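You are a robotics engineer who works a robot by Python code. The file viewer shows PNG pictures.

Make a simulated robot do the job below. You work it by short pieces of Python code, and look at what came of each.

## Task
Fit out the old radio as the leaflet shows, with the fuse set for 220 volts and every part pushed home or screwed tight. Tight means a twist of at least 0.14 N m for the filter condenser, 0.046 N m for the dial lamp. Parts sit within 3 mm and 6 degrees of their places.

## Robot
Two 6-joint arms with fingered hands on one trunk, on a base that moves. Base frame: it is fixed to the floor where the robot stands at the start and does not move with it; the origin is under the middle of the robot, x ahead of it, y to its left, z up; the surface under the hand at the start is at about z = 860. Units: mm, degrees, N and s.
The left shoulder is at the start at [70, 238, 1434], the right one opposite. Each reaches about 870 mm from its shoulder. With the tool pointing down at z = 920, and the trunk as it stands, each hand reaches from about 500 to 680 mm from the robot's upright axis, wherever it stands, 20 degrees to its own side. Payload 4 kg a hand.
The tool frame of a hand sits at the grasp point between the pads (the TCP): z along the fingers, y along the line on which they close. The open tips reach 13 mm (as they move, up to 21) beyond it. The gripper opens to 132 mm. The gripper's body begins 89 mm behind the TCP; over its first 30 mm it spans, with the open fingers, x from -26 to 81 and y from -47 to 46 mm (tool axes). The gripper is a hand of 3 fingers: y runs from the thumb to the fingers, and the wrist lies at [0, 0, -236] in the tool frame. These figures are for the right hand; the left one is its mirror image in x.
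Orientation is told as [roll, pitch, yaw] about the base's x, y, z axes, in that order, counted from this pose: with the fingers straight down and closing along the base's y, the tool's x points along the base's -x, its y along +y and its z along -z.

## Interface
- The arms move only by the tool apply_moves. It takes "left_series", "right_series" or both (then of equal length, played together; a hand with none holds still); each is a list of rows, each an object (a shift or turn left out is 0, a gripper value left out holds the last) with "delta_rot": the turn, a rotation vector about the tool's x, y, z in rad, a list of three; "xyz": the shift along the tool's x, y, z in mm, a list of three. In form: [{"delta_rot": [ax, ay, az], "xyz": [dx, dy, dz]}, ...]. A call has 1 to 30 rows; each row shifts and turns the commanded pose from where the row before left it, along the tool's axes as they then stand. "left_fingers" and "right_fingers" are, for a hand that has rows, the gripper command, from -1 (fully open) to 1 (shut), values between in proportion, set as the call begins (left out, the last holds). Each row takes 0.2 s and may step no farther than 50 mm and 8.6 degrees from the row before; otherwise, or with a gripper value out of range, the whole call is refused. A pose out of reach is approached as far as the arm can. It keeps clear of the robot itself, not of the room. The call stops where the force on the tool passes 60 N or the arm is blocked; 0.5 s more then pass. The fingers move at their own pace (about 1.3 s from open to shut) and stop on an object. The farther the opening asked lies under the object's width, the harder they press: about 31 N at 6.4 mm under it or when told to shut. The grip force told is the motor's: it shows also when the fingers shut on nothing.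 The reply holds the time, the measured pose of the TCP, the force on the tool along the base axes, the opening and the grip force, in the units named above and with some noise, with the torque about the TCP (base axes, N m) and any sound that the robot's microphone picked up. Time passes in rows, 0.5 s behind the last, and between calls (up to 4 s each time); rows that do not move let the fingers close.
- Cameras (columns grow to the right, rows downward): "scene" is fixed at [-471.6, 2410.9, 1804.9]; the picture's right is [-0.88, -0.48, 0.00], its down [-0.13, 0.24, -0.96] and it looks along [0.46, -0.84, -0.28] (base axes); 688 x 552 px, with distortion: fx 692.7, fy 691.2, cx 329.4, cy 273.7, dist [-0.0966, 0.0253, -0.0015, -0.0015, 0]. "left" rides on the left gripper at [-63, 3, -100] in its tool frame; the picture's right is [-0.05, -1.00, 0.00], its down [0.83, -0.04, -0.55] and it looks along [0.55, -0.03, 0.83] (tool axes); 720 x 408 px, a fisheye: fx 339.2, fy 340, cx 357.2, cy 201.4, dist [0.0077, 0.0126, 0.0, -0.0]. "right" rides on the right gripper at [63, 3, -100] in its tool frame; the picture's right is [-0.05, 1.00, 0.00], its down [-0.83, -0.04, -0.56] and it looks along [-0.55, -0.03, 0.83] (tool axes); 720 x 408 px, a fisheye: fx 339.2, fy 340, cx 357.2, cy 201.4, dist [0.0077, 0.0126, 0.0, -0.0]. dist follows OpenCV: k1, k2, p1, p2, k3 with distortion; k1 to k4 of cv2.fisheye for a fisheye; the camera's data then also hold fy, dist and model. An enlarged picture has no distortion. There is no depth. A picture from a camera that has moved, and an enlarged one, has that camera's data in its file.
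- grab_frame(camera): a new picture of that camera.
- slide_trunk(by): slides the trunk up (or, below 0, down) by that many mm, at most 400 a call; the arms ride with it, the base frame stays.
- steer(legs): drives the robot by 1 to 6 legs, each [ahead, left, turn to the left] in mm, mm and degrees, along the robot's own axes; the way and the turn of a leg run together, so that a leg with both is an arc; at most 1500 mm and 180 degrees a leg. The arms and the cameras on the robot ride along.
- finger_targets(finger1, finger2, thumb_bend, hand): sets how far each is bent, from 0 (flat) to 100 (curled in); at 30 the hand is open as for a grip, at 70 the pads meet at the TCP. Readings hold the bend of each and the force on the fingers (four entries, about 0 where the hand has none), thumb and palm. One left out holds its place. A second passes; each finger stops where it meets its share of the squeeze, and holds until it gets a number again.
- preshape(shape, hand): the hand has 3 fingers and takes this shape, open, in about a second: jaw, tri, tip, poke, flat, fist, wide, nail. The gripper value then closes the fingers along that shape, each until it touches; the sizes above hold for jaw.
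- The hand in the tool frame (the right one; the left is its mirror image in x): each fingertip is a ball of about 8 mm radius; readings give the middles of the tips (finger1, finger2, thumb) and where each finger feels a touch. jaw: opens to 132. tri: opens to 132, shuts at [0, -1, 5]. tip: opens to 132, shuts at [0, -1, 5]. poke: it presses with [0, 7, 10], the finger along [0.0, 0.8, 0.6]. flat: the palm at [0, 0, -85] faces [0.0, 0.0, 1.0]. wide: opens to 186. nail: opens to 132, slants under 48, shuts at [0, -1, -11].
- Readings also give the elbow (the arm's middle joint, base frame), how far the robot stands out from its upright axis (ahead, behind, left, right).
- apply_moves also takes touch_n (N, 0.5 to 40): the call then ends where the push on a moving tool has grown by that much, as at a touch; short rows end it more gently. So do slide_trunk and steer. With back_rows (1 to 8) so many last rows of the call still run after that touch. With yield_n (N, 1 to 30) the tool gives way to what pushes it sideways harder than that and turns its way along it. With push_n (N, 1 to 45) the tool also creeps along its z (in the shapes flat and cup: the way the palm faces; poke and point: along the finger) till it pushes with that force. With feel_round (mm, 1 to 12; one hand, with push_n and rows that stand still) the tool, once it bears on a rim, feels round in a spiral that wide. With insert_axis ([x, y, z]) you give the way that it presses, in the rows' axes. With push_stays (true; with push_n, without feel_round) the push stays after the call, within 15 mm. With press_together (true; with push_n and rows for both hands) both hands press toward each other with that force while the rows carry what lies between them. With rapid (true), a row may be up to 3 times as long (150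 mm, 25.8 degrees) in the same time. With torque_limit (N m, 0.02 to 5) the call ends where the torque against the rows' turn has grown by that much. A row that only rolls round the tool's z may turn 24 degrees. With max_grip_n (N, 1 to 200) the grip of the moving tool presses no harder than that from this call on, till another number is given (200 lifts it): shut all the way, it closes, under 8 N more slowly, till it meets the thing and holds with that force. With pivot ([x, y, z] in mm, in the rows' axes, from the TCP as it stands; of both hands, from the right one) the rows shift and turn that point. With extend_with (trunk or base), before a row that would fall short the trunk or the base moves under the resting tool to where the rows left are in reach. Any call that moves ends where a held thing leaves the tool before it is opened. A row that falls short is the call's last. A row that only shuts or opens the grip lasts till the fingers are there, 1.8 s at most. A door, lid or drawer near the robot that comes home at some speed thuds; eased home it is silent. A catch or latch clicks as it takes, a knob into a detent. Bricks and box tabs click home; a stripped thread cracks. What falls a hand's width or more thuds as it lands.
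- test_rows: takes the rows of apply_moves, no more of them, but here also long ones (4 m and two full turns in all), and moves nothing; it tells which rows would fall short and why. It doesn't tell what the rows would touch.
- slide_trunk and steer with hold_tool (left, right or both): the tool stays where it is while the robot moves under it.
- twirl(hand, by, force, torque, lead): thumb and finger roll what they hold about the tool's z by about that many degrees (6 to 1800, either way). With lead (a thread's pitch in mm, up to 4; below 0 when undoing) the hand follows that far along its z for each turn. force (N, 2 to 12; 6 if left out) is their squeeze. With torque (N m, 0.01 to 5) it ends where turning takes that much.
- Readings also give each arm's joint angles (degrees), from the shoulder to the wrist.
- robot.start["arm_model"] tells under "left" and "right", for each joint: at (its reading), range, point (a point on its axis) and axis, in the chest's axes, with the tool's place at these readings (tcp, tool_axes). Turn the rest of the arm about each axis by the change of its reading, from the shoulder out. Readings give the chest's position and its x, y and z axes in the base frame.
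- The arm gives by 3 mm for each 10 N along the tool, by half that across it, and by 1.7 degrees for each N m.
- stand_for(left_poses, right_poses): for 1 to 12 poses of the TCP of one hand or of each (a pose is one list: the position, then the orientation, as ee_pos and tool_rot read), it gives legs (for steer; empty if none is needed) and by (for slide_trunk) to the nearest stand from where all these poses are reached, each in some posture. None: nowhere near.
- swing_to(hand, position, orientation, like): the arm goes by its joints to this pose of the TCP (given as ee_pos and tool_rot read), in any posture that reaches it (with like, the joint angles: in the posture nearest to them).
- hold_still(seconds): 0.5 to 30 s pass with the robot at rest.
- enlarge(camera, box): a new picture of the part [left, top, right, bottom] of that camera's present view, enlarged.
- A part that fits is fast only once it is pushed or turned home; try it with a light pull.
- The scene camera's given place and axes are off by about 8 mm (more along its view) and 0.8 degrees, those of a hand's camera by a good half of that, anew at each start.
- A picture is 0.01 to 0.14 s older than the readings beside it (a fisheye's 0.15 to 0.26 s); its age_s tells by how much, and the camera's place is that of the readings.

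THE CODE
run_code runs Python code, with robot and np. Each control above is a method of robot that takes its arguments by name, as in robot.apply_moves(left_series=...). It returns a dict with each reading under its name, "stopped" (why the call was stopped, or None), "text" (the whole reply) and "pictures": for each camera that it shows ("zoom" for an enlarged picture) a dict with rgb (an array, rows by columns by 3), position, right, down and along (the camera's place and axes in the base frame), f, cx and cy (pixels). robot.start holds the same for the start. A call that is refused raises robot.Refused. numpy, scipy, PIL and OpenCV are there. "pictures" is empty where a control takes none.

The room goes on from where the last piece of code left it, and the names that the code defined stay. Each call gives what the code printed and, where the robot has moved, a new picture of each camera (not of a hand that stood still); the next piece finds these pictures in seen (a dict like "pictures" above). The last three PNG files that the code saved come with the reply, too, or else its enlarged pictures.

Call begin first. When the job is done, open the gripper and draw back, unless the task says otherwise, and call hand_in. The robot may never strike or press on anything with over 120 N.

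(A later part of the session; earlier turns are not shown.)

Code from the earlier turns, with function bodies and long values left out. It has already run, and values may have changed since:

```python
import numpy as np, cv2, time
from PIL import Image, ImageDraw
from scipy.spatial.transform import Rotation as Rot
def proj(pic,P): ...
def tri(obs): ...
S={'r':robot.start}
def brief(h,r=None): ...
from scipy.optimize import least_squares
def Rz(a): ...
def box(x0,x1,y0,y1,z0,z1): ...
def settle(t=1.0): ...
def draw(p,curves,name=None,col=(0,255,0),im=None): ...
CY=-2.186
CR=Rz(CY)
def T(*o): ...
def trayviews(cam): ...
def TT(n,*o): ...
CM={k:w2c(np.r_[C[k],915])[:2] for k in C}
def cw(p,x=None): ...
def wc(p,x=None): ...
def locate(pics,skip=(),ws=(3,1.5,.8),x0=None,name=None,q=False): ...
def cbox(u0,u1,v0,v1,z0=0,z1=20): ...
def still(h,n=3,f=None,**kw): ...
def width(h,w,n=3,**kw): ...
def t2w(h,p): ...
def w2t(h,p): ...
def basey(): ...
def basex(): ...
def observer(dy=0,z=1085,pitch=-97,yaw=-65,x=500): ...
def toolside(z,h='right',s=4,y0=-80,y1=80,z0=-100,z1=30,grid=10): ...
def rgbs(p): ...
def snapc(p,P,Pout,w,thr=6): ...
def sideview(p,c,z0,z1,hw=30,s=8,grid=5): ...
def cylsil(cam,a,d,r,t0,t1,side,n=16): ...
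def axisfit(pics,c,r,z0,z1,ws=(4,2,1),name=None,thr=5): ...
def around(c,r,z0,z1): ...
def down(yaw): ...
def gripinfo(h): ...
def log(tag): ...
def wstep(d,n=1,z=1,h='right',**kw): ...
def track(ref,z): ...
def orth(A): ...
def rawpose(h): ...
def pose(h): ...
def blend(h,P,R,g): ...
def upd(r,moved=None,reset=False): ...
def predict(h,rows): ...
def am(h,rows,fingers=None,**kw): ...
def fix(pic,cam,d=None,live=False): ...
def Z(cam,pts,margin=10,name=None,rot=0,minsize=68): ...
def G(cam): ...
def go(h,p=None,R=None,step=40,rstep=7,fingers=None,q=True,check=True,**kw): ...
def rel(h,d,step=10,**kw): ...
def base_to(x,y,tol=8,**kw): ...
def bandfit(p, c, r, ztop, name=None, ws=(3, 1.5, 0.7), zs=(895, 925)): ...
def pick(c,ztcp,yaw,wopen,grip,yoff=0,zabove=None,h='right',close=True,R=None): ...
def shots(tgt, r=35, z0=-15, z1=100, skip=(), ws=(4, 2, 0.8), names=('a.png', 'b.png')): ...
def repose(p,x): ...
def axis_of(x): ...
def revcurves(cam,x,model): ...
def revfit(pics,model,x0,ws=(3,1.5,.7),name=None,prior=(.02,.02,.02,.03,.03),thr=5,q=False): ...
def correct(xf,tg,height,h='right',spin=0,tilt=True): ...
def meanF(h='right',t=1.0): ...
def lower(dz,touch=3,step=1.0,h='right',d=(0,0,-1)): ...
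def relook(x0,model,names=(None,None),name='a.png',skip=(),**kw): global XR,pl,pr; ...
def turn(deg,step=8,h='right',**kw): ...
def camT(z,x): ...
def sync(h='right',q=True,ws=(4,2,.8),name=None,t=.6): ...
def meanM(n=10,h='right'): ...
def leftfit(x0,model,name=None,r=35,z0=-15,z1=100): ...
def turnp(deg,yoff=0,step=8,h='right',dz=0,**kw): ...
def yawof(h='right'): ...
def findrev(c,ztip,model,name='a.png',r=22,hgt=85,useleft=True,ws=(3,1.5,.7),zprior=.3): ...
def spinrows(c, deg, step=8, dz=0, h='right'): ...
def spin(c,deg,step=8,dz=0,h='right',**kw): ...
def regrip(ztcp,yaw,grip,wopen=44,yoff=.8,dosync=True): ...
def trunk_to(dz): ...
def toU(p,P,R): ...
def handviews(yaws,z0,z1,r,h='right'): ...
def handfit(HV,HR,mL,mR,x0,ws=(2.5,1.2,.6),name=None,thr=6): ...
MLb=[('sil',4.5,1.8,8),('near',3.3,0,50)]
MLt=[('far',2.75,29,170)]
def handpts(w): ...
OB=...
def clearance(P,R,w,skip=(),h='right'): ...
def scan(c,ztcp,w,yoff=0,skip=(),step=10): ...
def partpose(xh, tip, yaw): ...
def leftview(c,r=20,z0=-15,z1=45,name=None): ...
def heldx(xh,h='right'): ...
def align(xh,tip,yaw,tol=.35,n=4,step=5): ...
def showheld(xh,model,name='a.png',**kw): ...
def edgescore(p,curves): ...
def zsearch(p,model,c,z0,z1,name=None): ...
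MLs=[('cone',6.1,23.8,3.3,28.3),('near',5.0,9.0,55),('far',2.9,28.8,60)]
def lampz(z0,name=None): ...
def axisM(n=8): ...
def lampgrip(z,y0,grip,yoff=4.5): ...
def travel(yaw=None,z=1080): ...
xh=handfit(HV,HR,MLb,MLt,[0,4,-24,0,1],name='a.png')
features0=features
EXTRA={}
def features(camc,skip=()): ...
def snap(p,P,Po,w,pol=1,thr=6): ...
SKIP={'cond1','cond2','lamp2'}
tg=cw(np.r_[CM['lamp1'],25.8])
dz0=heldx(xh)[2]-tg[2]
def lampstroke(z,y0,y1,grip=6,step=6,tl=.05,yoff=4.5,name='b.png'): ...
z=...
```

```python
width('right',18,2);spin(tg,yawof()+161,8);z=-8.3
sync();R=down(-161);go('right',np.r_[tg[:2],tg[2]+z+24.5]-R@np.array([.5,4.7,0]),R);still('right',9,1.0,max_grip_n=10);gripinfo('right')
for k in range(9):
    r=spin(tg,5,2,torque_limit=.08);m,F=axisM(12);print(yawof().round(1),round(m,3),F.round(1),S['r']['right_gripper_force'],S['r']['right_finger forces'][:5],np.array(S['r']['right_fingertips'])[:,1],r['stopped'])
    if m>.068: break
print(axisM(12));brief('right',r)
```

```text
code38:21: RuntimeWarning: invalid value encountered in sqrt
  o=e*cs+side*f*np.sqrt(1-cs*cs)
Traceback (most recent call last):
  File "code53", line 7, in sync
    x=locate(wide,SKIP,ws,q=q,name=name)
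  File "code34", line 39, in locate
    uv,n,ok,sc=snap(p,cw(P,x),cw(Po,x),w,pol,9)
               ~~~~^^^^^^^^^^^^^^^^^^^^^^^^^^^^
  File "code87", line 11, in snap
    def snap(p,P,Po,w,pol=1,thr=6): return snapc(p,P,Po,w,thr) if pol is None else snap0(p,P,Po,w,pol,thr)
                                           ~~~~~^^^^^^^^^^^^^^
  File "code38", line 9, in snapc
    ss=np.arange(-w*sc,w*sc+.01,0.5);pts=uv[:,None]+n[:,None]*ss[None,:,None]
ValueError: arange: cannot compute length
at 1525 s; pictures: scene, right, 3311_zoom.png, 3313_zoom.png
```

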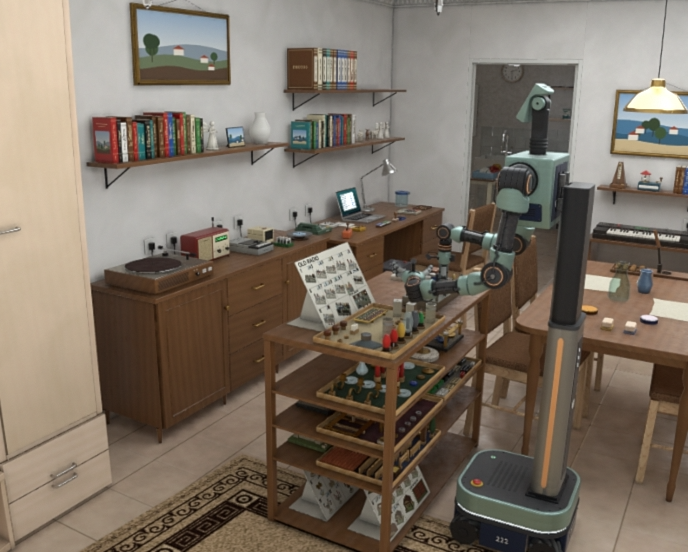

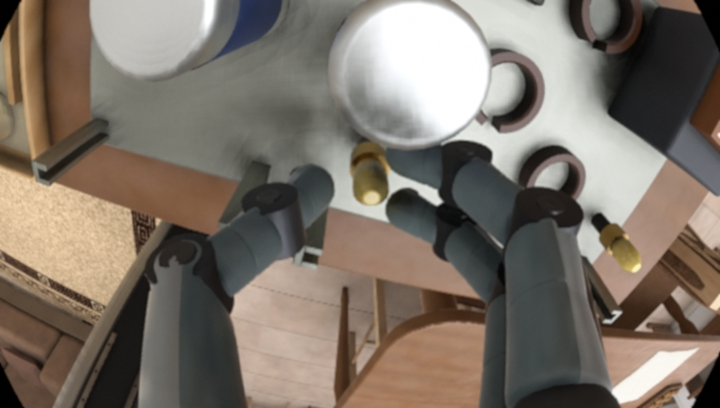

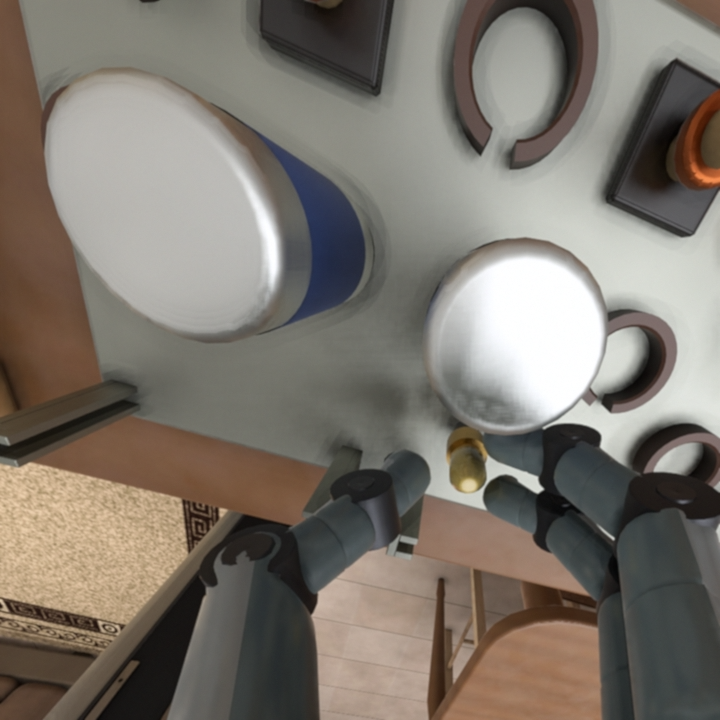

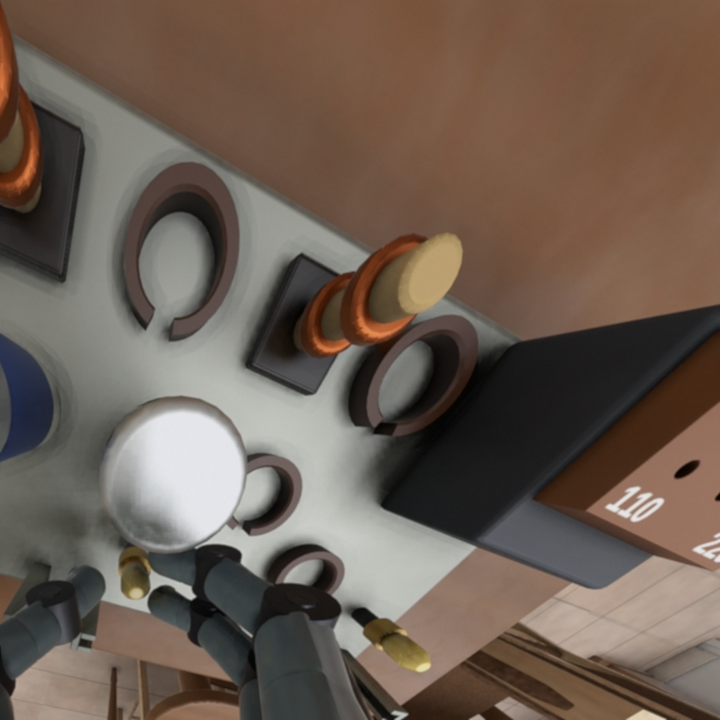

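```python
def features(camc,skip=()):
    out=features0(camc,skip)
    for k,(x,m) in EXTRA.items():
        if np.hypot(*(camc[:2]-x[:2]))<35: continue
        for P,Po in revcurves(camc,x,m): out.append((k+'*',P,Po,None))
    return out
sync();R=down(-161);go('right',np.r_[tg[:2],tg[2]+z+24.5]-R@np.array([.5,4.7,0]),R);still('right',9,1.0,max_grip_n=10);gripinfo('right')
for k in range(9):
    r=spin(tg,5,2,torque_limit=.08);m,F=axisM(12);print(yawof().round(1),round(m,3),F.round(1),S['r']['right_gripper_force'],S['r']['right_finger forces'][:5],np.array(S['r']['right_fingertips'])[:,1],r['stopped'])
    if m>.068: break
print(axisM(12));brief('right',r)
```

```text
w 2.6 g 6.9 ff [4.0, 2.5, 0.1, 0.1, 5.4, 0.0] tips [[12.1, 9.6, 4.7], [-11.8, 9.1, 5.3], [0.1, -8.7, 4.4]]
-166.0 0.011 [ 0.1 -0.2  1.1] 9.2 [6.4, 3.5, 0.1, 0.0, 7.5] [ 9.6  8.  -7.8] None
-170.9 0.022 [-0.5  0.6  0.1] 10.1 [8.0, 4.4, 0.0, 0.1, 8.6] [ 9.1  8.3 -7.8] None
-176.0 0.035 [0.1 0.3 0. ] 10.5 [9.2, 4.4, 0.0, 0.0, 8.1] [ 9.1  8.3 -7.8] None
-181.0 0.054 [-1.1  2.5 -0. ] 9.9 [8.8, 4.5, 0.0, 0.0, 9.6] [ 9.1  8.3 -7.8] None
-185.8 0.065 [ 0.1  0.5 -0.1] 9.9 [10.0, 4.8, 0.0, 0.1, 8.5] [ 7.8  8.6 -7.8] None
-190.9 0.055 [0.7 0.1 0.1] 10.1 [10.3, 5.2, 0.0, 0.0, 8.2] [ 7.8  8.6 -7.8] None
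-196.0 0.052 [ 0.5 -0.2 -0. ] 9.2 [9.7, 6.2, 0.0, 0.0, 7.5] [ 7.8  9.6 -7.8] None
-200.8 0.048 [-1.   2.3  0.1] 10.6 [8.5, 6.1, 0.0, 0.0, 8.9] [ 7.2  9.6 -7.8] None
-205.9 0.07 [ 2.4  1.1 -0.1] 9.9 [10.4, 4.8, 0.1, 0.0, 8.9] [ 7.2  9.6 -7.8] None
(np.float64(0.056039287555978805), array([ 2.357,  0.999, -0.054]))
right pos [479.6, -428.4, 945.7] rot [0.0, -0.2, 154.1] F [1.1, 0.9, 0.4] M [0.02, 0.03, 0.04] w 1.3 g 10.3 stop: None
   >> right joints allow a turn about the tool's z of: [50.0, -280.0]
at 1598 s; pictures: scene, right, 3317_zoom.png, 3319_zoom.png
```

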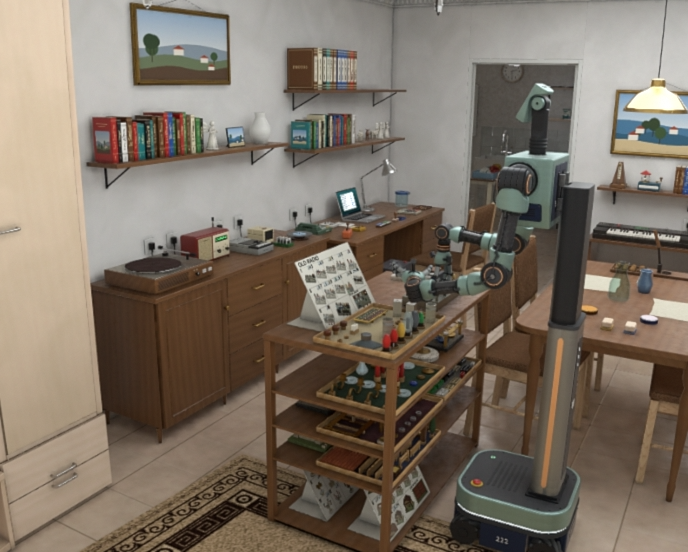

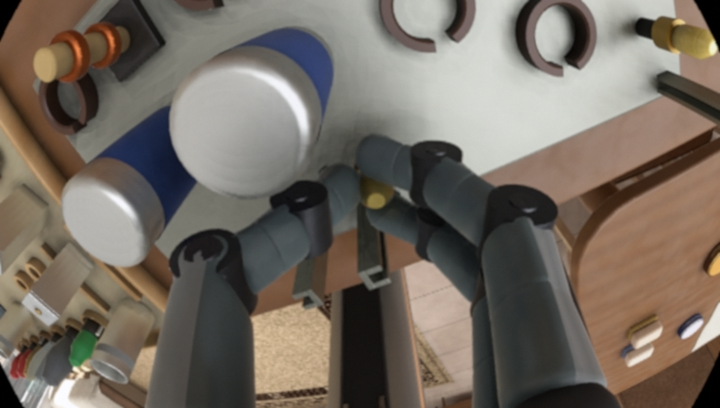

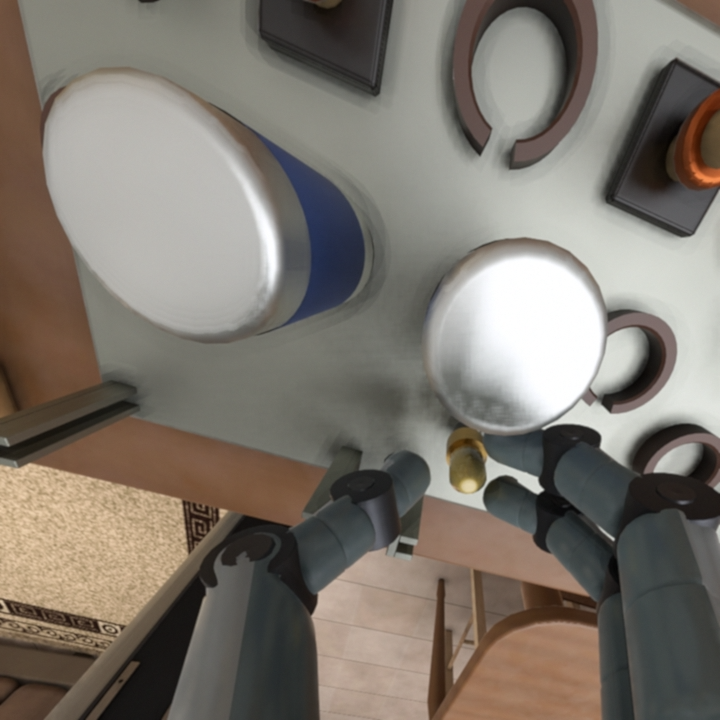

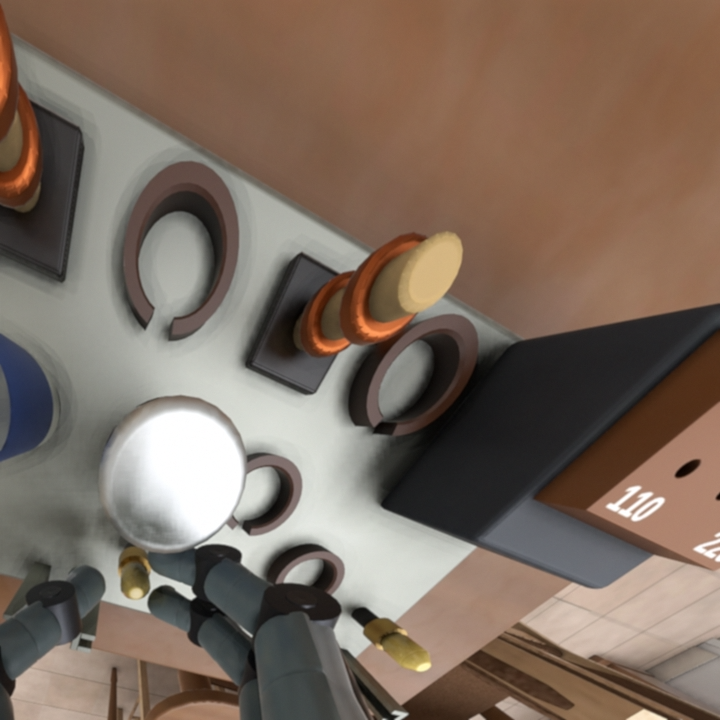

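```python
width('right',18,2);settle(.5);print(lampz(z,'b.png'));spin(tg,yawof()+161,8)
sync();R=down(-161);go('right',np.r_[tg[:2],tg[2]+z+24.5]-R@np.array([.7,4.7,0]),R);still('right',9,1.0,max_grip_n=14);still('right',8);gripinfo('right')
for k in range(9):
    r=spin(tg,5,2,torque_limit=.08);m,F=axisM(12);print(yawof().round(1),round(m,3),F.round(1),S['r']['right_gripper_force'],S['r']['right_finger forces'][:5],np.array(S['r']['right_fingertips'])[:,1],r['stopped'])
    if m>.068: break
print(axisM(12));brief('right',r)
```

```text
-8.349999999999959
w 1.9 g 14.2 ff [7.0, 6.9, 0.0, 0.0, 11.4, 0.0] tips [[12.4, 8.2, 4.5], [-12.1, 6.6, 5.6], [-0.3, -8.0, 3.6]]
-166.1 0.044 [-0.4  0.3  0. ] 13.9 [9.3, 7.0, 0.0, 0.1, 11.5] [ 8.2  6.6 -8. ] None
-171.0 0.052 [ 0.1  0.3 -0. ] 14.2 [12.7, 6.9, 0.0, 0.0, 10.9] [ 8.2  3.9 -8. ] None
-175.8 0.063 [ 0.1  0.4 -0.1] 13.7 [14.1, 7.1, 0.0, 0.0, 10.3] [ 8.2  3.9 -8. ] None
-181.0 0.048 [ 1.9  1.6 -2.5] 13.7 [14.9, 7.9, 0.0, 0.0, 9.7] [ 7.   3.6 -8. ] None
-185.7 0.06 [2.1 1.4 0.1] 14.1 [16.4, 8.1, 0.0, 0.0, 10.6] [ 7.   3.6 -8. ] None
-191.0 0.083 [ 2.4  1.4 -0.1] 13.6 [17.3, 8.0, 0.0, 0.0, 11.4] [ 6.1  5.5 -8. ] None
(np.float64(0.07585565941086615), array([ 2.521,  1.513, -0.065]))
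right pos [477.7, -428.0, 944.8] rot [0.0, -0.3, 169.0] F [2.5, 1.2, -1.0] M [0.03, -0.04, 0.12] w 1.0 g 14.0 stop: None
   >> right joints allow a turn about the tool's z of: [70.0, -270.0]
at 1655 s; pictures: scene, right, b.png
```

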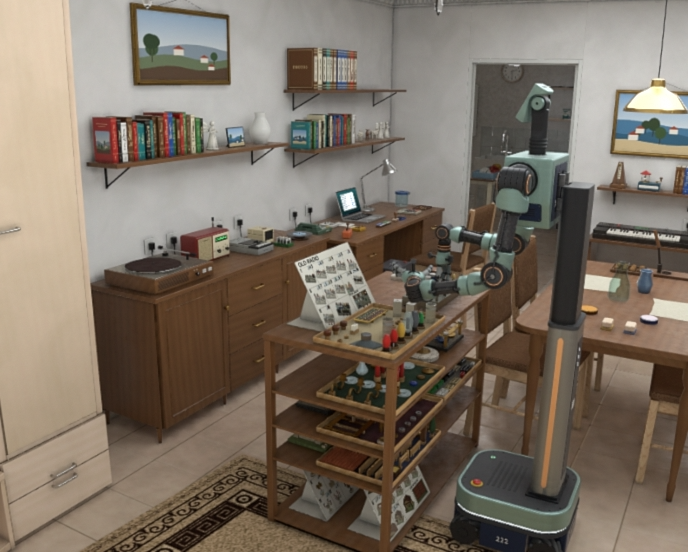

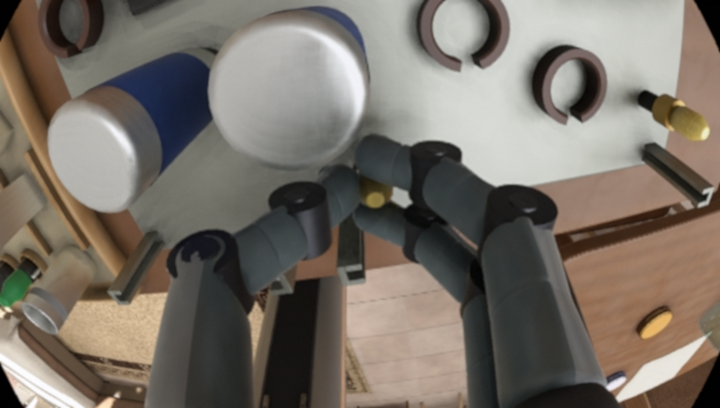

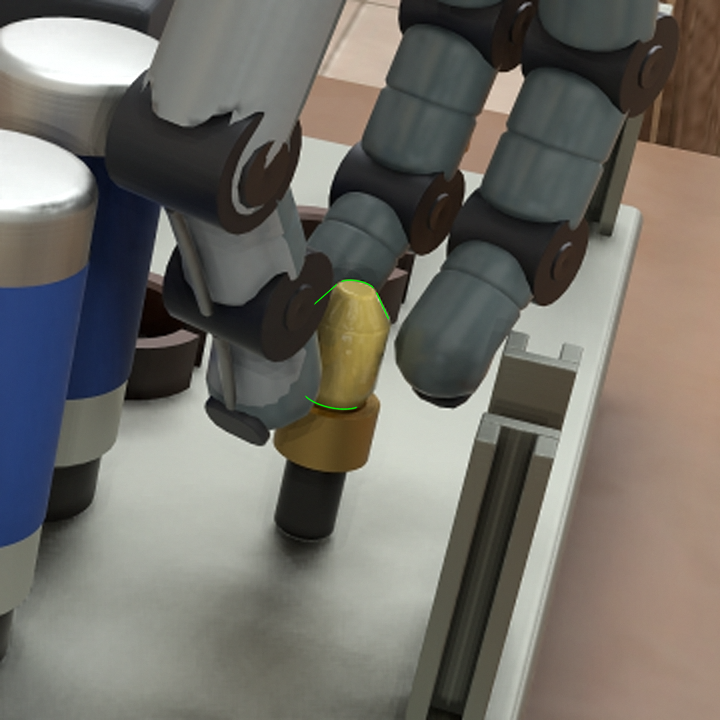

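```python
width('right',18,3);settle(.5);print(lampz(z));go('right',pose('right')[0]+[0,0,90],step=10)
OB['lamp1']=('cyl',*CM['lamp1'],7.8,47);OB['lamp2']=('cyl',*CM['lamp2'],7.8,47);SKIP|={'lamp1'}
travel(-180);base_to(0,160);width('right',70)
go('right',[545,-140,1020],down(-180));settle();v1=Z('right',box(470,600,-175,-105,865,945),3,'a.png')
vl=Z('left',box(470,600,-175,-105,865,945),3,'c.png')
go('right',[535,-140,1020],down(-90));settle();v2=Z('right',box(470,600,-175,-105,865,945),3,'b.png')
```

```text
-11.099999999999998
base [-3.9, 164.0, 0.4]
at 1673 s; pictures: scene, right, left, a.png, c.png, b.png
```

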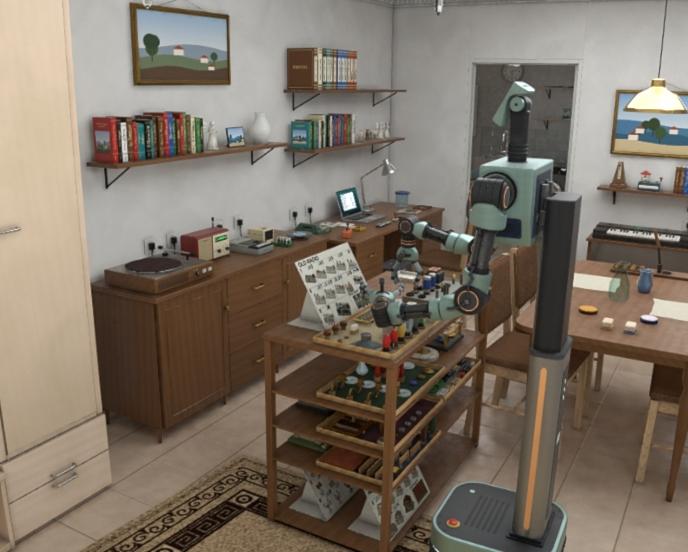

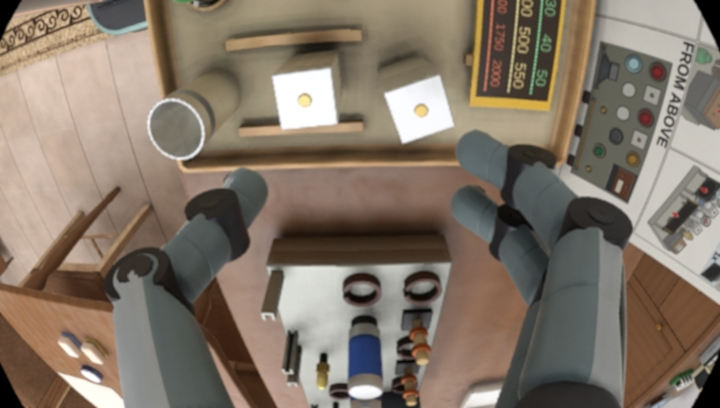

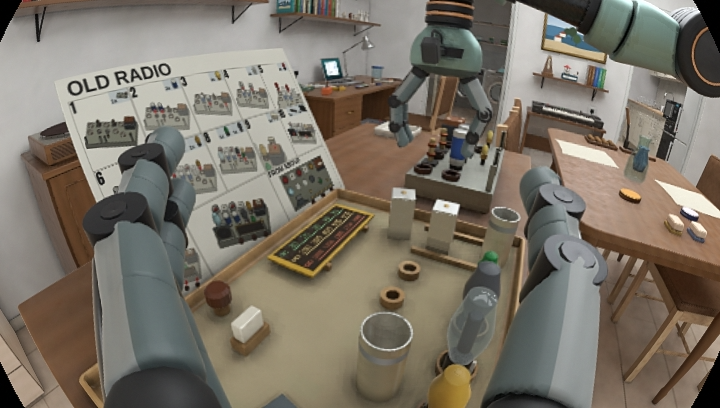

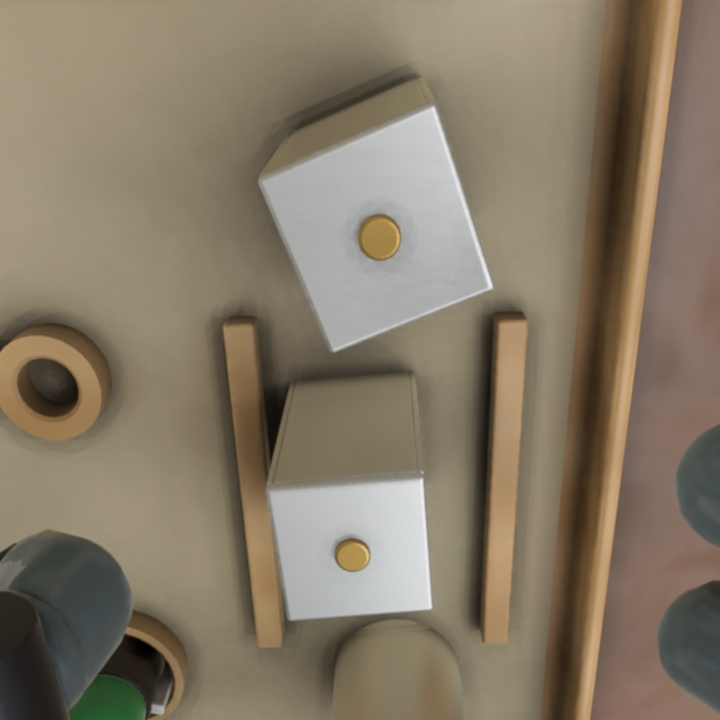

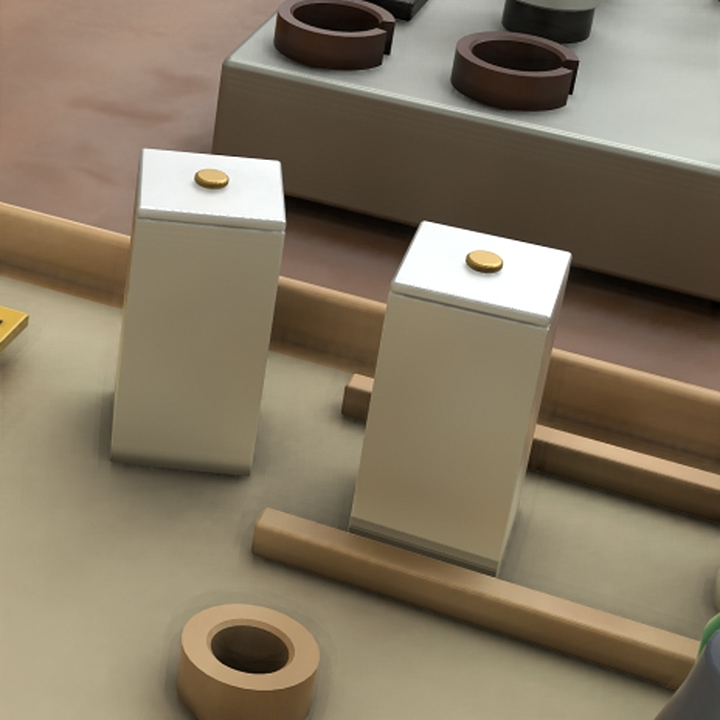

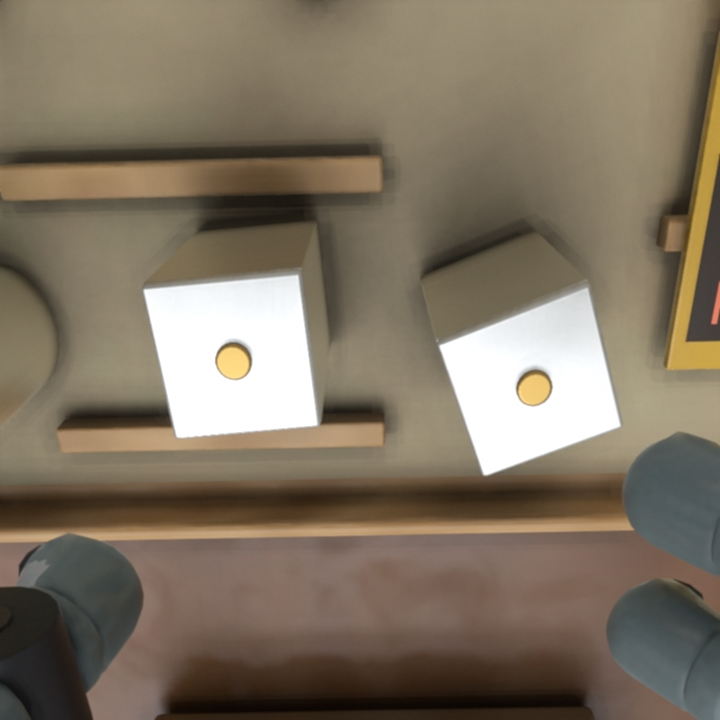

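```python
CA=np.array([tri([(v1,a),(v2,b)])[0] for a,b in [((259,181),(589,286)),((433,105),(621,426)),((493,288),(485,475)),((334,351),(440,343))]])
CB=np.array([tri([(v1,a),(v2,b)])[0] for a,b in [((267,488),(301,273)),((424,477),(320,425)),((432,609),(176,438)),((287,620),(144,289))]])
for Cc in (CA,CB): print(Cc,np.linalg.norm(Cc-np.roll(Cc,1,0),axis=1),np.degrees(np.arctan2(*(Cc[0]-Cc[3]+Cc[1]-Cc[2])[1::-1])))
def poseR(x): return Rot.from_rotvec(np.radians([-x[4],x[3],0])).as_matrix()@Rz(x[5])
def boxedges(cam,x,lo,hi,trim=2.5,n=12,which=None):
    R=poseR(x);c=(cam-x[:3])@R;out=[];B=np.array([lo,hi],float)
    for ax in range(3):
        a,b=[i for i in range(3) if i!=ax]
        for i in (0,1):
            for j in (0,1):
                fa=(c[a]-B[i,a])*(2*i-1)>3;fb=(c[b]-B[j,b])*(2*j-1)>3
                if not(fa or fb): continue
                if which=='sil' and fa and fb: continue
                P=np.zeros((n,3));P[:,ax]=np.linspace(lo[ax]+trim,hi[ax]-trim,n);P[:,a]=B[i,a];P[:,b]=B[j,b]
                o=np.zeros(3);o[a]=2*i-1;o[b]=(2*j-1)*.9
                out.append((P@R.T+x[:3],(P+o)@R.T+x[:3]))
    return out
def genfit(pics,curves,x0,prior,ws=(3,1.5,.7),name=None,thr=5,q=False):
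    x0=np.array(x0,float);x=x0.copy()
    for w in ws:
        xr=x.copy();ms=[[snapc(p,P,Po,w,thr) for P,Po in curves(p['position'],x)] for p in pics]
        def f(x):
            out=[]
            for p,m in zip(pics,ms):
                cs=curves(p['position'],x)
                if len(cs)!=len(m): cs=curves(p['position'],xr)
                out+=[(((proj(p,P)-uv)*n).sum(1)/sc)[ok] for (P,Po),(uv,n,ok,sc) in zip(cs,m)]
            return np.concatenate(out+[(x-x0)*np.array(prior)])
        k=len(x)
        def loss(z):
            rho=np.array([np.log1p(z),1/(1+z),-1/(1+z)**2]);rho[0,-k:]=z[-k:];rho[1,-k:]=1;rho[2,-k:]=0;return rho
        for fs in (w/3,w/6): s=least_squares(f,x,loss=loss,f_scale=fs);x=s.x
    e=np.abs(s.fun[:-len(x)])
    if name: Image.fromarray(np.hstack([draw(p,[P for P,Po in curves(p['position'],x)]) for p in pics])).save(name)
    if not q: print('fit',x,'inl %d/%d'%((e<.25).sum(),len(e)))
    return x
def cancurves(cam,x):
    s_,H=(x[6],x[7]) if len(x)>6 else (CANS,CANH)
    return boxedges(cam,x,[-s_,-s_,0],[s_,s_,H])
xA=genfit([v1,v2],cancurves,[*CA.mean(0)[:2],866,0,0,20,17,CA[:,2].mean()-866],[.02,.02,.05,2,2,.02,.02,.02],name='a.png')
xB=genfit([v1,v2],cancurves,[*CB.mean(0)[:2],866,0,0,3,17,CB[:,2].mean()-866],[.02,.02,.05,2,2,.02,.02,.02],name='b.png')
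```

```text
[[ 581.024 -119.085  932.695]
 [ 591.247 -150.507  931.717]
 [ 560.067 -160.989  931.681]
 [ 549.653 -129.615  931.35 ]] [33.118 33.058 32.895 33.059] 18.566790020484216
[[ 521.098 -113.147  932.163]
 [ 521.86  -146.508  931.704]
 [ 488.458 -147.46   931.841]
 [ 488.401 -114.012  933.83 ]] [32.751 33.373 33.415 33.507] 1.574486020004607
fit [ 571.015 -139.916  860.394   -0.2     -0.072   18.183   16.447   72.021] inl 97/115
fit [ 504.422 -130.131  861.6     -0.04    -0.068    1.597   16.574   70.12 ] inl 111/147
at 1673 s; pictures: a.png, b.png
```

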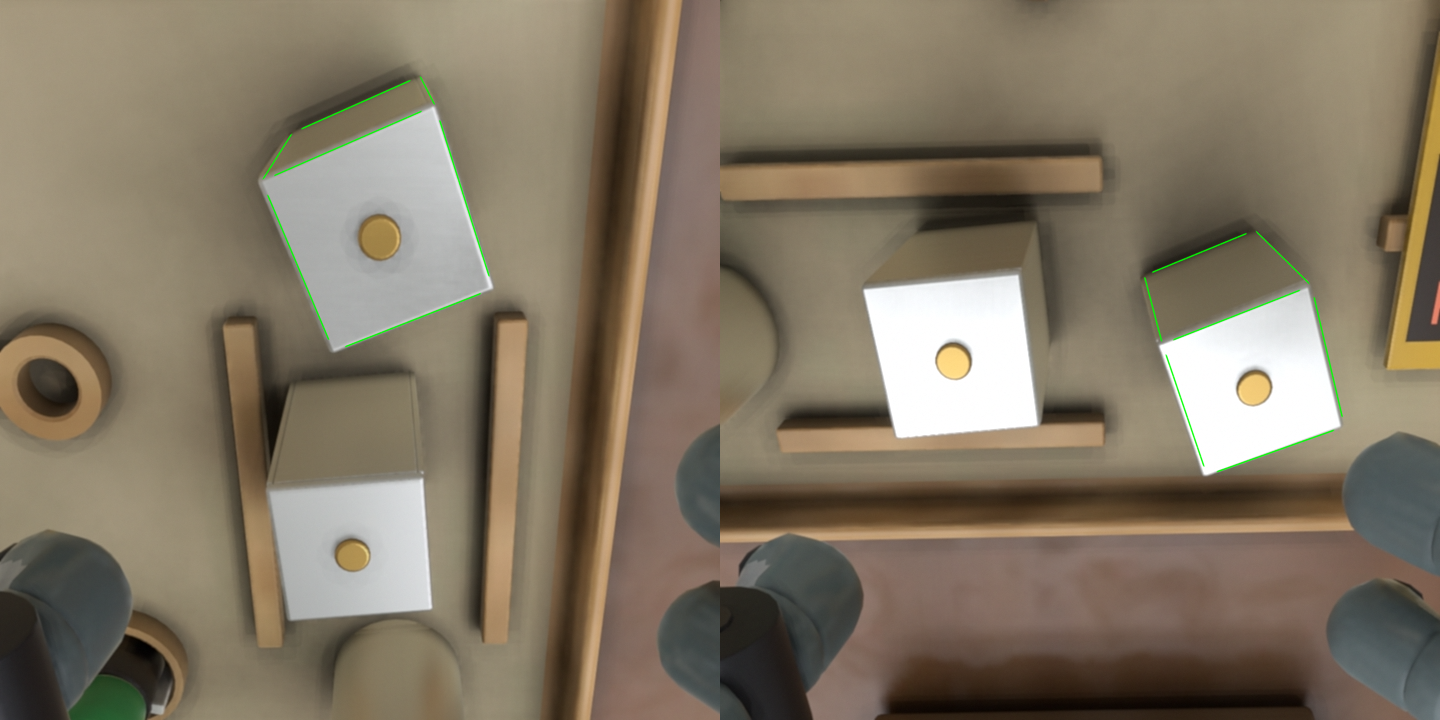

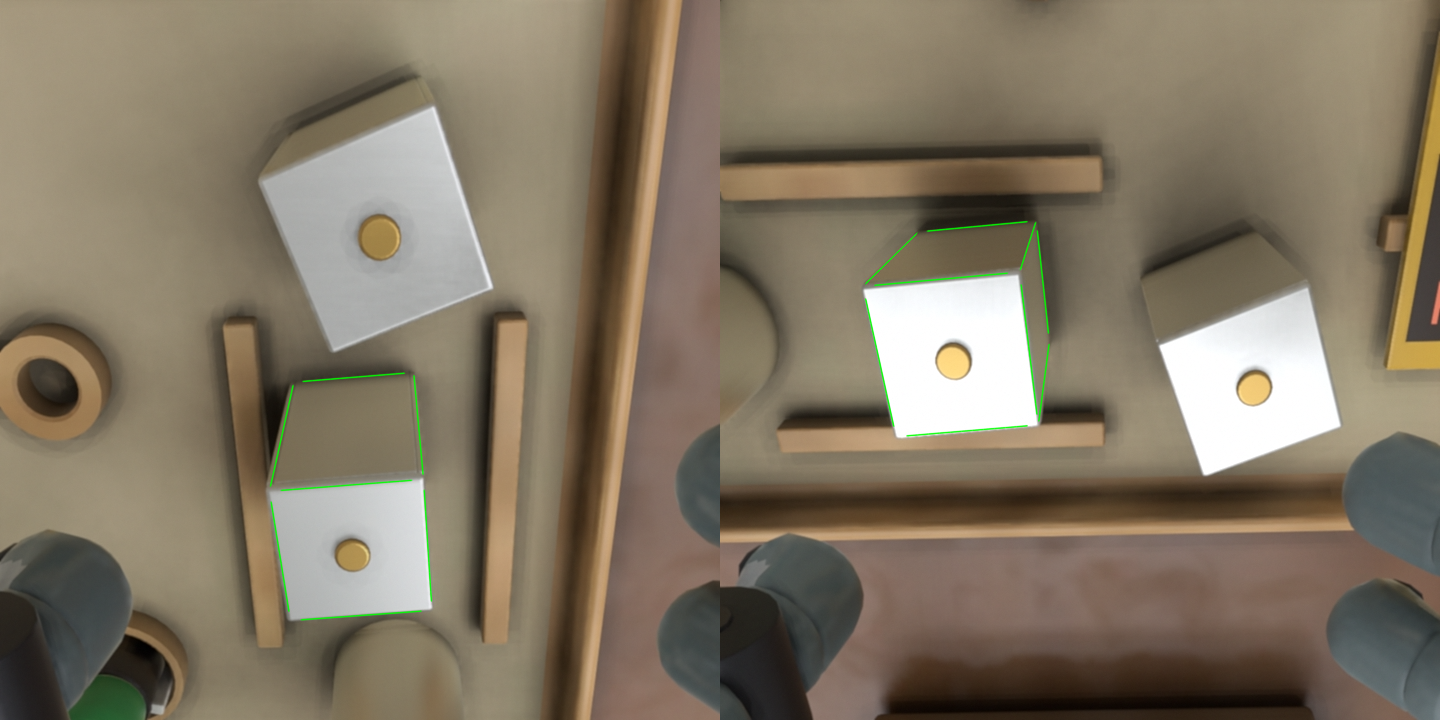

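```python
CANS,CANH=16.6,67.5
def pickcan(xc):
    yaw=-180+xc[5];width('right',52)
    go('right',[xc[0],xc[1],990],down(yaw));go('right',[xc[0],xc[1],955],down(yaw),step=10);settle()
    p=Z('right',around(xc,25,865,935),3)
    x=genfit([p],cancurves,[xc[0],xc[1],932-CANH,0,0,xc[5]],[.02,.02,.3,2,2,.02],name='a.png')
    pick(x,x[2]+CANH-6,-180+x[5],None,15,-0.5)
    rel('right',[0,0,15],step=3);rel('right',[0,0,110],step=15);gripinfo('right');return x
pickcan(xA)
travel(-182.2);base_to(0,-170)
tg=cw(np.r_[CM['coil2'],0])
go('right',[tg[0],tg[1],tg[2]+52+8+61.5+20],down(-182.2));sync(q=False)
go('right',[tg[0],tg[1],tg[2]+52+8+61.5],down(-182.2));sync(q=False)
def both(c,r,z0,z1):
    sync();pr=Z('right',around(c,r,c[2]+z0,c[2]+z1),0);pl=leftview(c,r,z0,z1);return [pr,pl]
pp=both(tg,28,30,135)
xf=genfit(pp,cancurves,[*t2w('right',[0,-.5,61.5]),0,0,CY],[.02]*6,name='b.png');print(xf[:3]-tg,w2t('right',xf[:3]))
lz=zsearch(leftview(cw(np.r_[CM['lamp1'],25.8]),12,-5,30),MLs,cw(np.r_[CM['lamp1'],25.8]),-12,-5,'c.png');print('lamp1',lz)
```

```text
fit [ 570.009 -140.183  864.394   -0.082   -0.058   19.908] inl 42/75
right pos [569.9, -139.8, 926.3] rot [0.1, 0.0, -160.0] F [0.2, -0.4, -0.8] M [-0.01, -0.02, 0.0] w 29.8 g 14.8 stop: None
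   >> right joints allow a turn about the tool's z of: [100.0, -230.0]
w 29.8 g 14.8 ff [6.9, 6.9, 0.0, 0.1, 13.6, 0.0] tips [[12.0, 23.0, 4.5], [-12.3, 22.1, 4.4], [-0.2, -23.3, 3.5]]
w 29.8 g 14.7 ff [6.8, 6.7, 0.0, 0.0, 13.6, 0.0] tips [[12.0, 23.0, 4.5], [-12.3, 22.1, 4.4], [-0.2, -23.3, 3.5]]
base [-3.5, -172.1, 0.1]
chassis offset [-0.144 -0.798  0.502  0.034 -0.036  0.117] inliers 265/295 {'red1': 33, 'red2': 33, 'blue': 32, 'p2': 13, 'p3': 16, 'cond1*': 32, 'amber': 36, 'h110': 16, 'hC': 16, 'h220': 16, 'h130': 16}
chassis offset [-0.642  0.42  -0.119  0.045 -0.002  0.098] inliers 242/276 {'red1': 32, 'red2': 33, 'blue': 23, 'p2': 10, 'p3': 16, 'cond1*': 28, 'amber': 36, 'h110': 16, 'hC': 16, 'h220': 16, 'h130': 16}
fit [ 579.865 -467.742  964.275   -0.44    -0.839   -4.174] inl 83/140
[ 1.409 -0.034 60.175] [ 0.963 -0.542 61.752]
lamp1 -8.299999999999947
at 1699 s; pictures: scene, right, left, a.png, b.png, c.png
```

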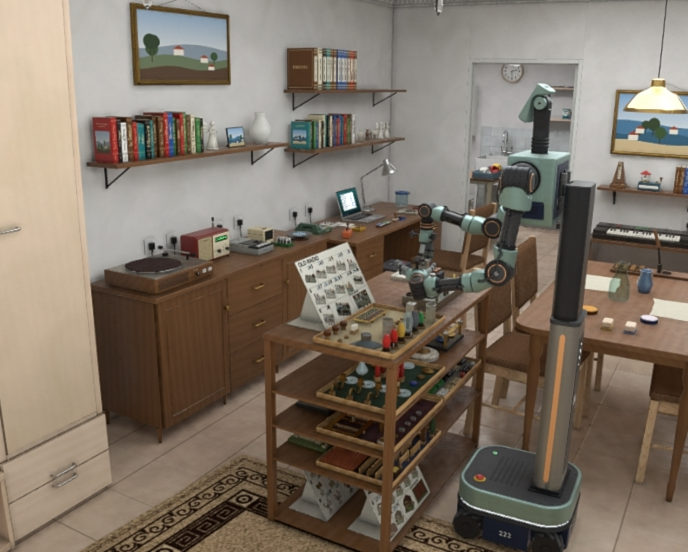

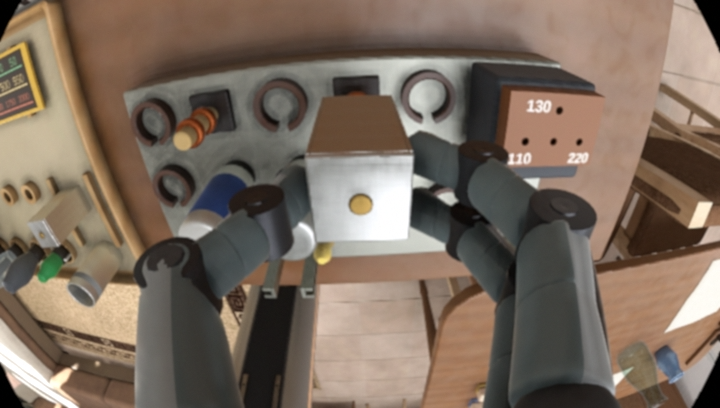

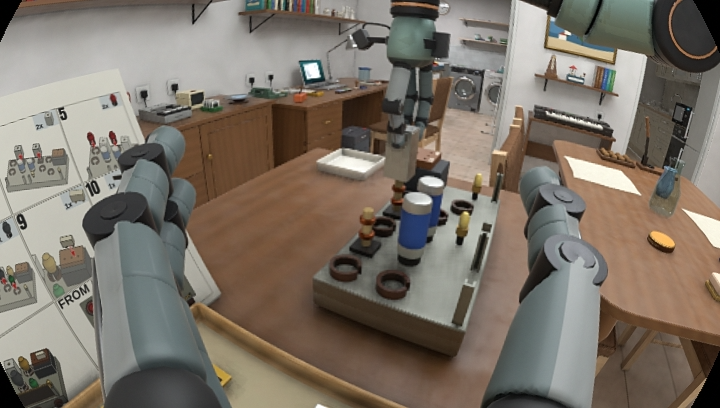

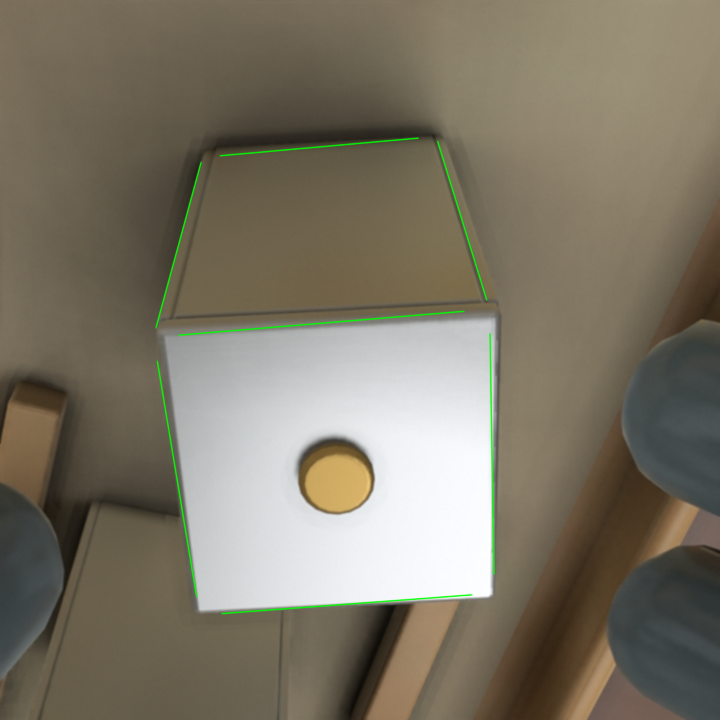

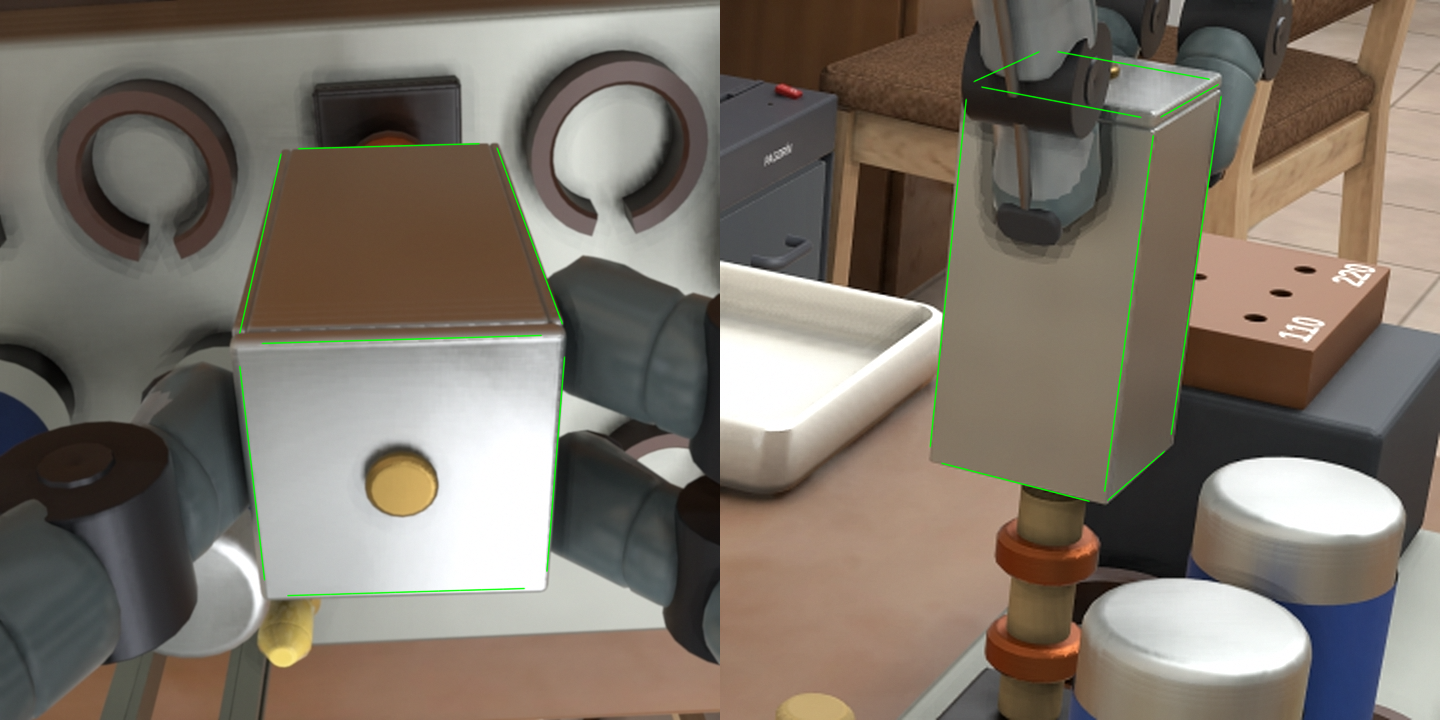

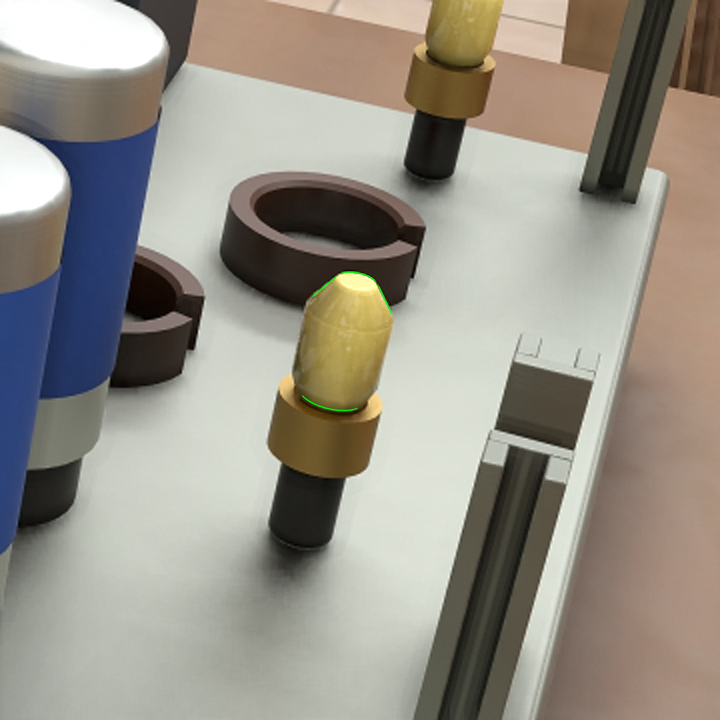

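```python
xf8=genfit(pp,cancurves,[*xf,17,68],[.02]*8,name='a.png',ws=(1.5,.8,.5));CANS,CANH=xf8[6:8];print(xf8[:3]-tg,w2t('right',xf8[:3]))
def setheld(x,h='right'):
    P,R=pose(h);return (R.T@(x[:3]-P),R.T@poseR(x))
def held(H,h='right'):
    P,R=pose(h);A=R@H[1];d=A[:,2];x=np.r_[P+R@H[0],np.degrees(np.arctan2(d[0],d[2])),np.degrees(np.arctan2(d[1],d[2])),0]
    B=poseR(x).T@A;x[5]=np.degrees(np.arctan2(B[1,0],B[0,0]));return x
def toolfor(H,tip,A):
    R=A@H[1].T;return np.array(tip,float)-R@H[0],R
def place(H,tip,A,tol=.3,n=4,step=5,**kw):
    for i in range(n):
        r=go('right',*toolfor(H,tip,A),step=step,**kw);sync();x=held(H);e=x[:3]-tip
        if np.hypot(*e[:2])<tol or r['stopped']: break
    print('placed',e,x[3:],i);return r
H=setheld(xf8)
place(H,tg+[0,0,56],CR,tol=.8);print([clearance(*toolfor(H,tg+[0,0,h_],CR),33,('coil2',)) for h_ in (30,10,0)])
r=go('right',*toolfor(H,tg+[0,0,10],CR),step=3,touch_n=3)
if not r['stopped']:
    place(H,tg+[0,0,9],CR)
    pp=both(tg,28,-5,85);xf=genfit(pp,cancurves,held(H),[.02]*6,name='b.png',ws=(1.5,.8,.5));print(xf[:3]-tg,xf[3:])
```

```text
fit [ 579.65  -468.042  964.328   -0.07    -0.28    -3.916   16.834   68.313] inl 127/145
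[ 1.194 -0.334 60.228] [ 0.76  -0.234 61.699]
placed [0.472 0.443 0.708] [-0.052 -0.225 -2.234] 0
[(30.0, 'cond2'), (23.7, 'cond2'), (23.3, 'cond2')]
placed [-1.114  0.47  -0.312] [ 0.172 -0.102 -2.088] 3
fit [ 577.393 -467.195  912.947    0.245   -0.232   -2.097] inl 112/125
[-1.063  0.513  8.847] [ 0.245 -0.232 -2.097]
at 1709 s; pictures: scene, right, a.png, b.png
```

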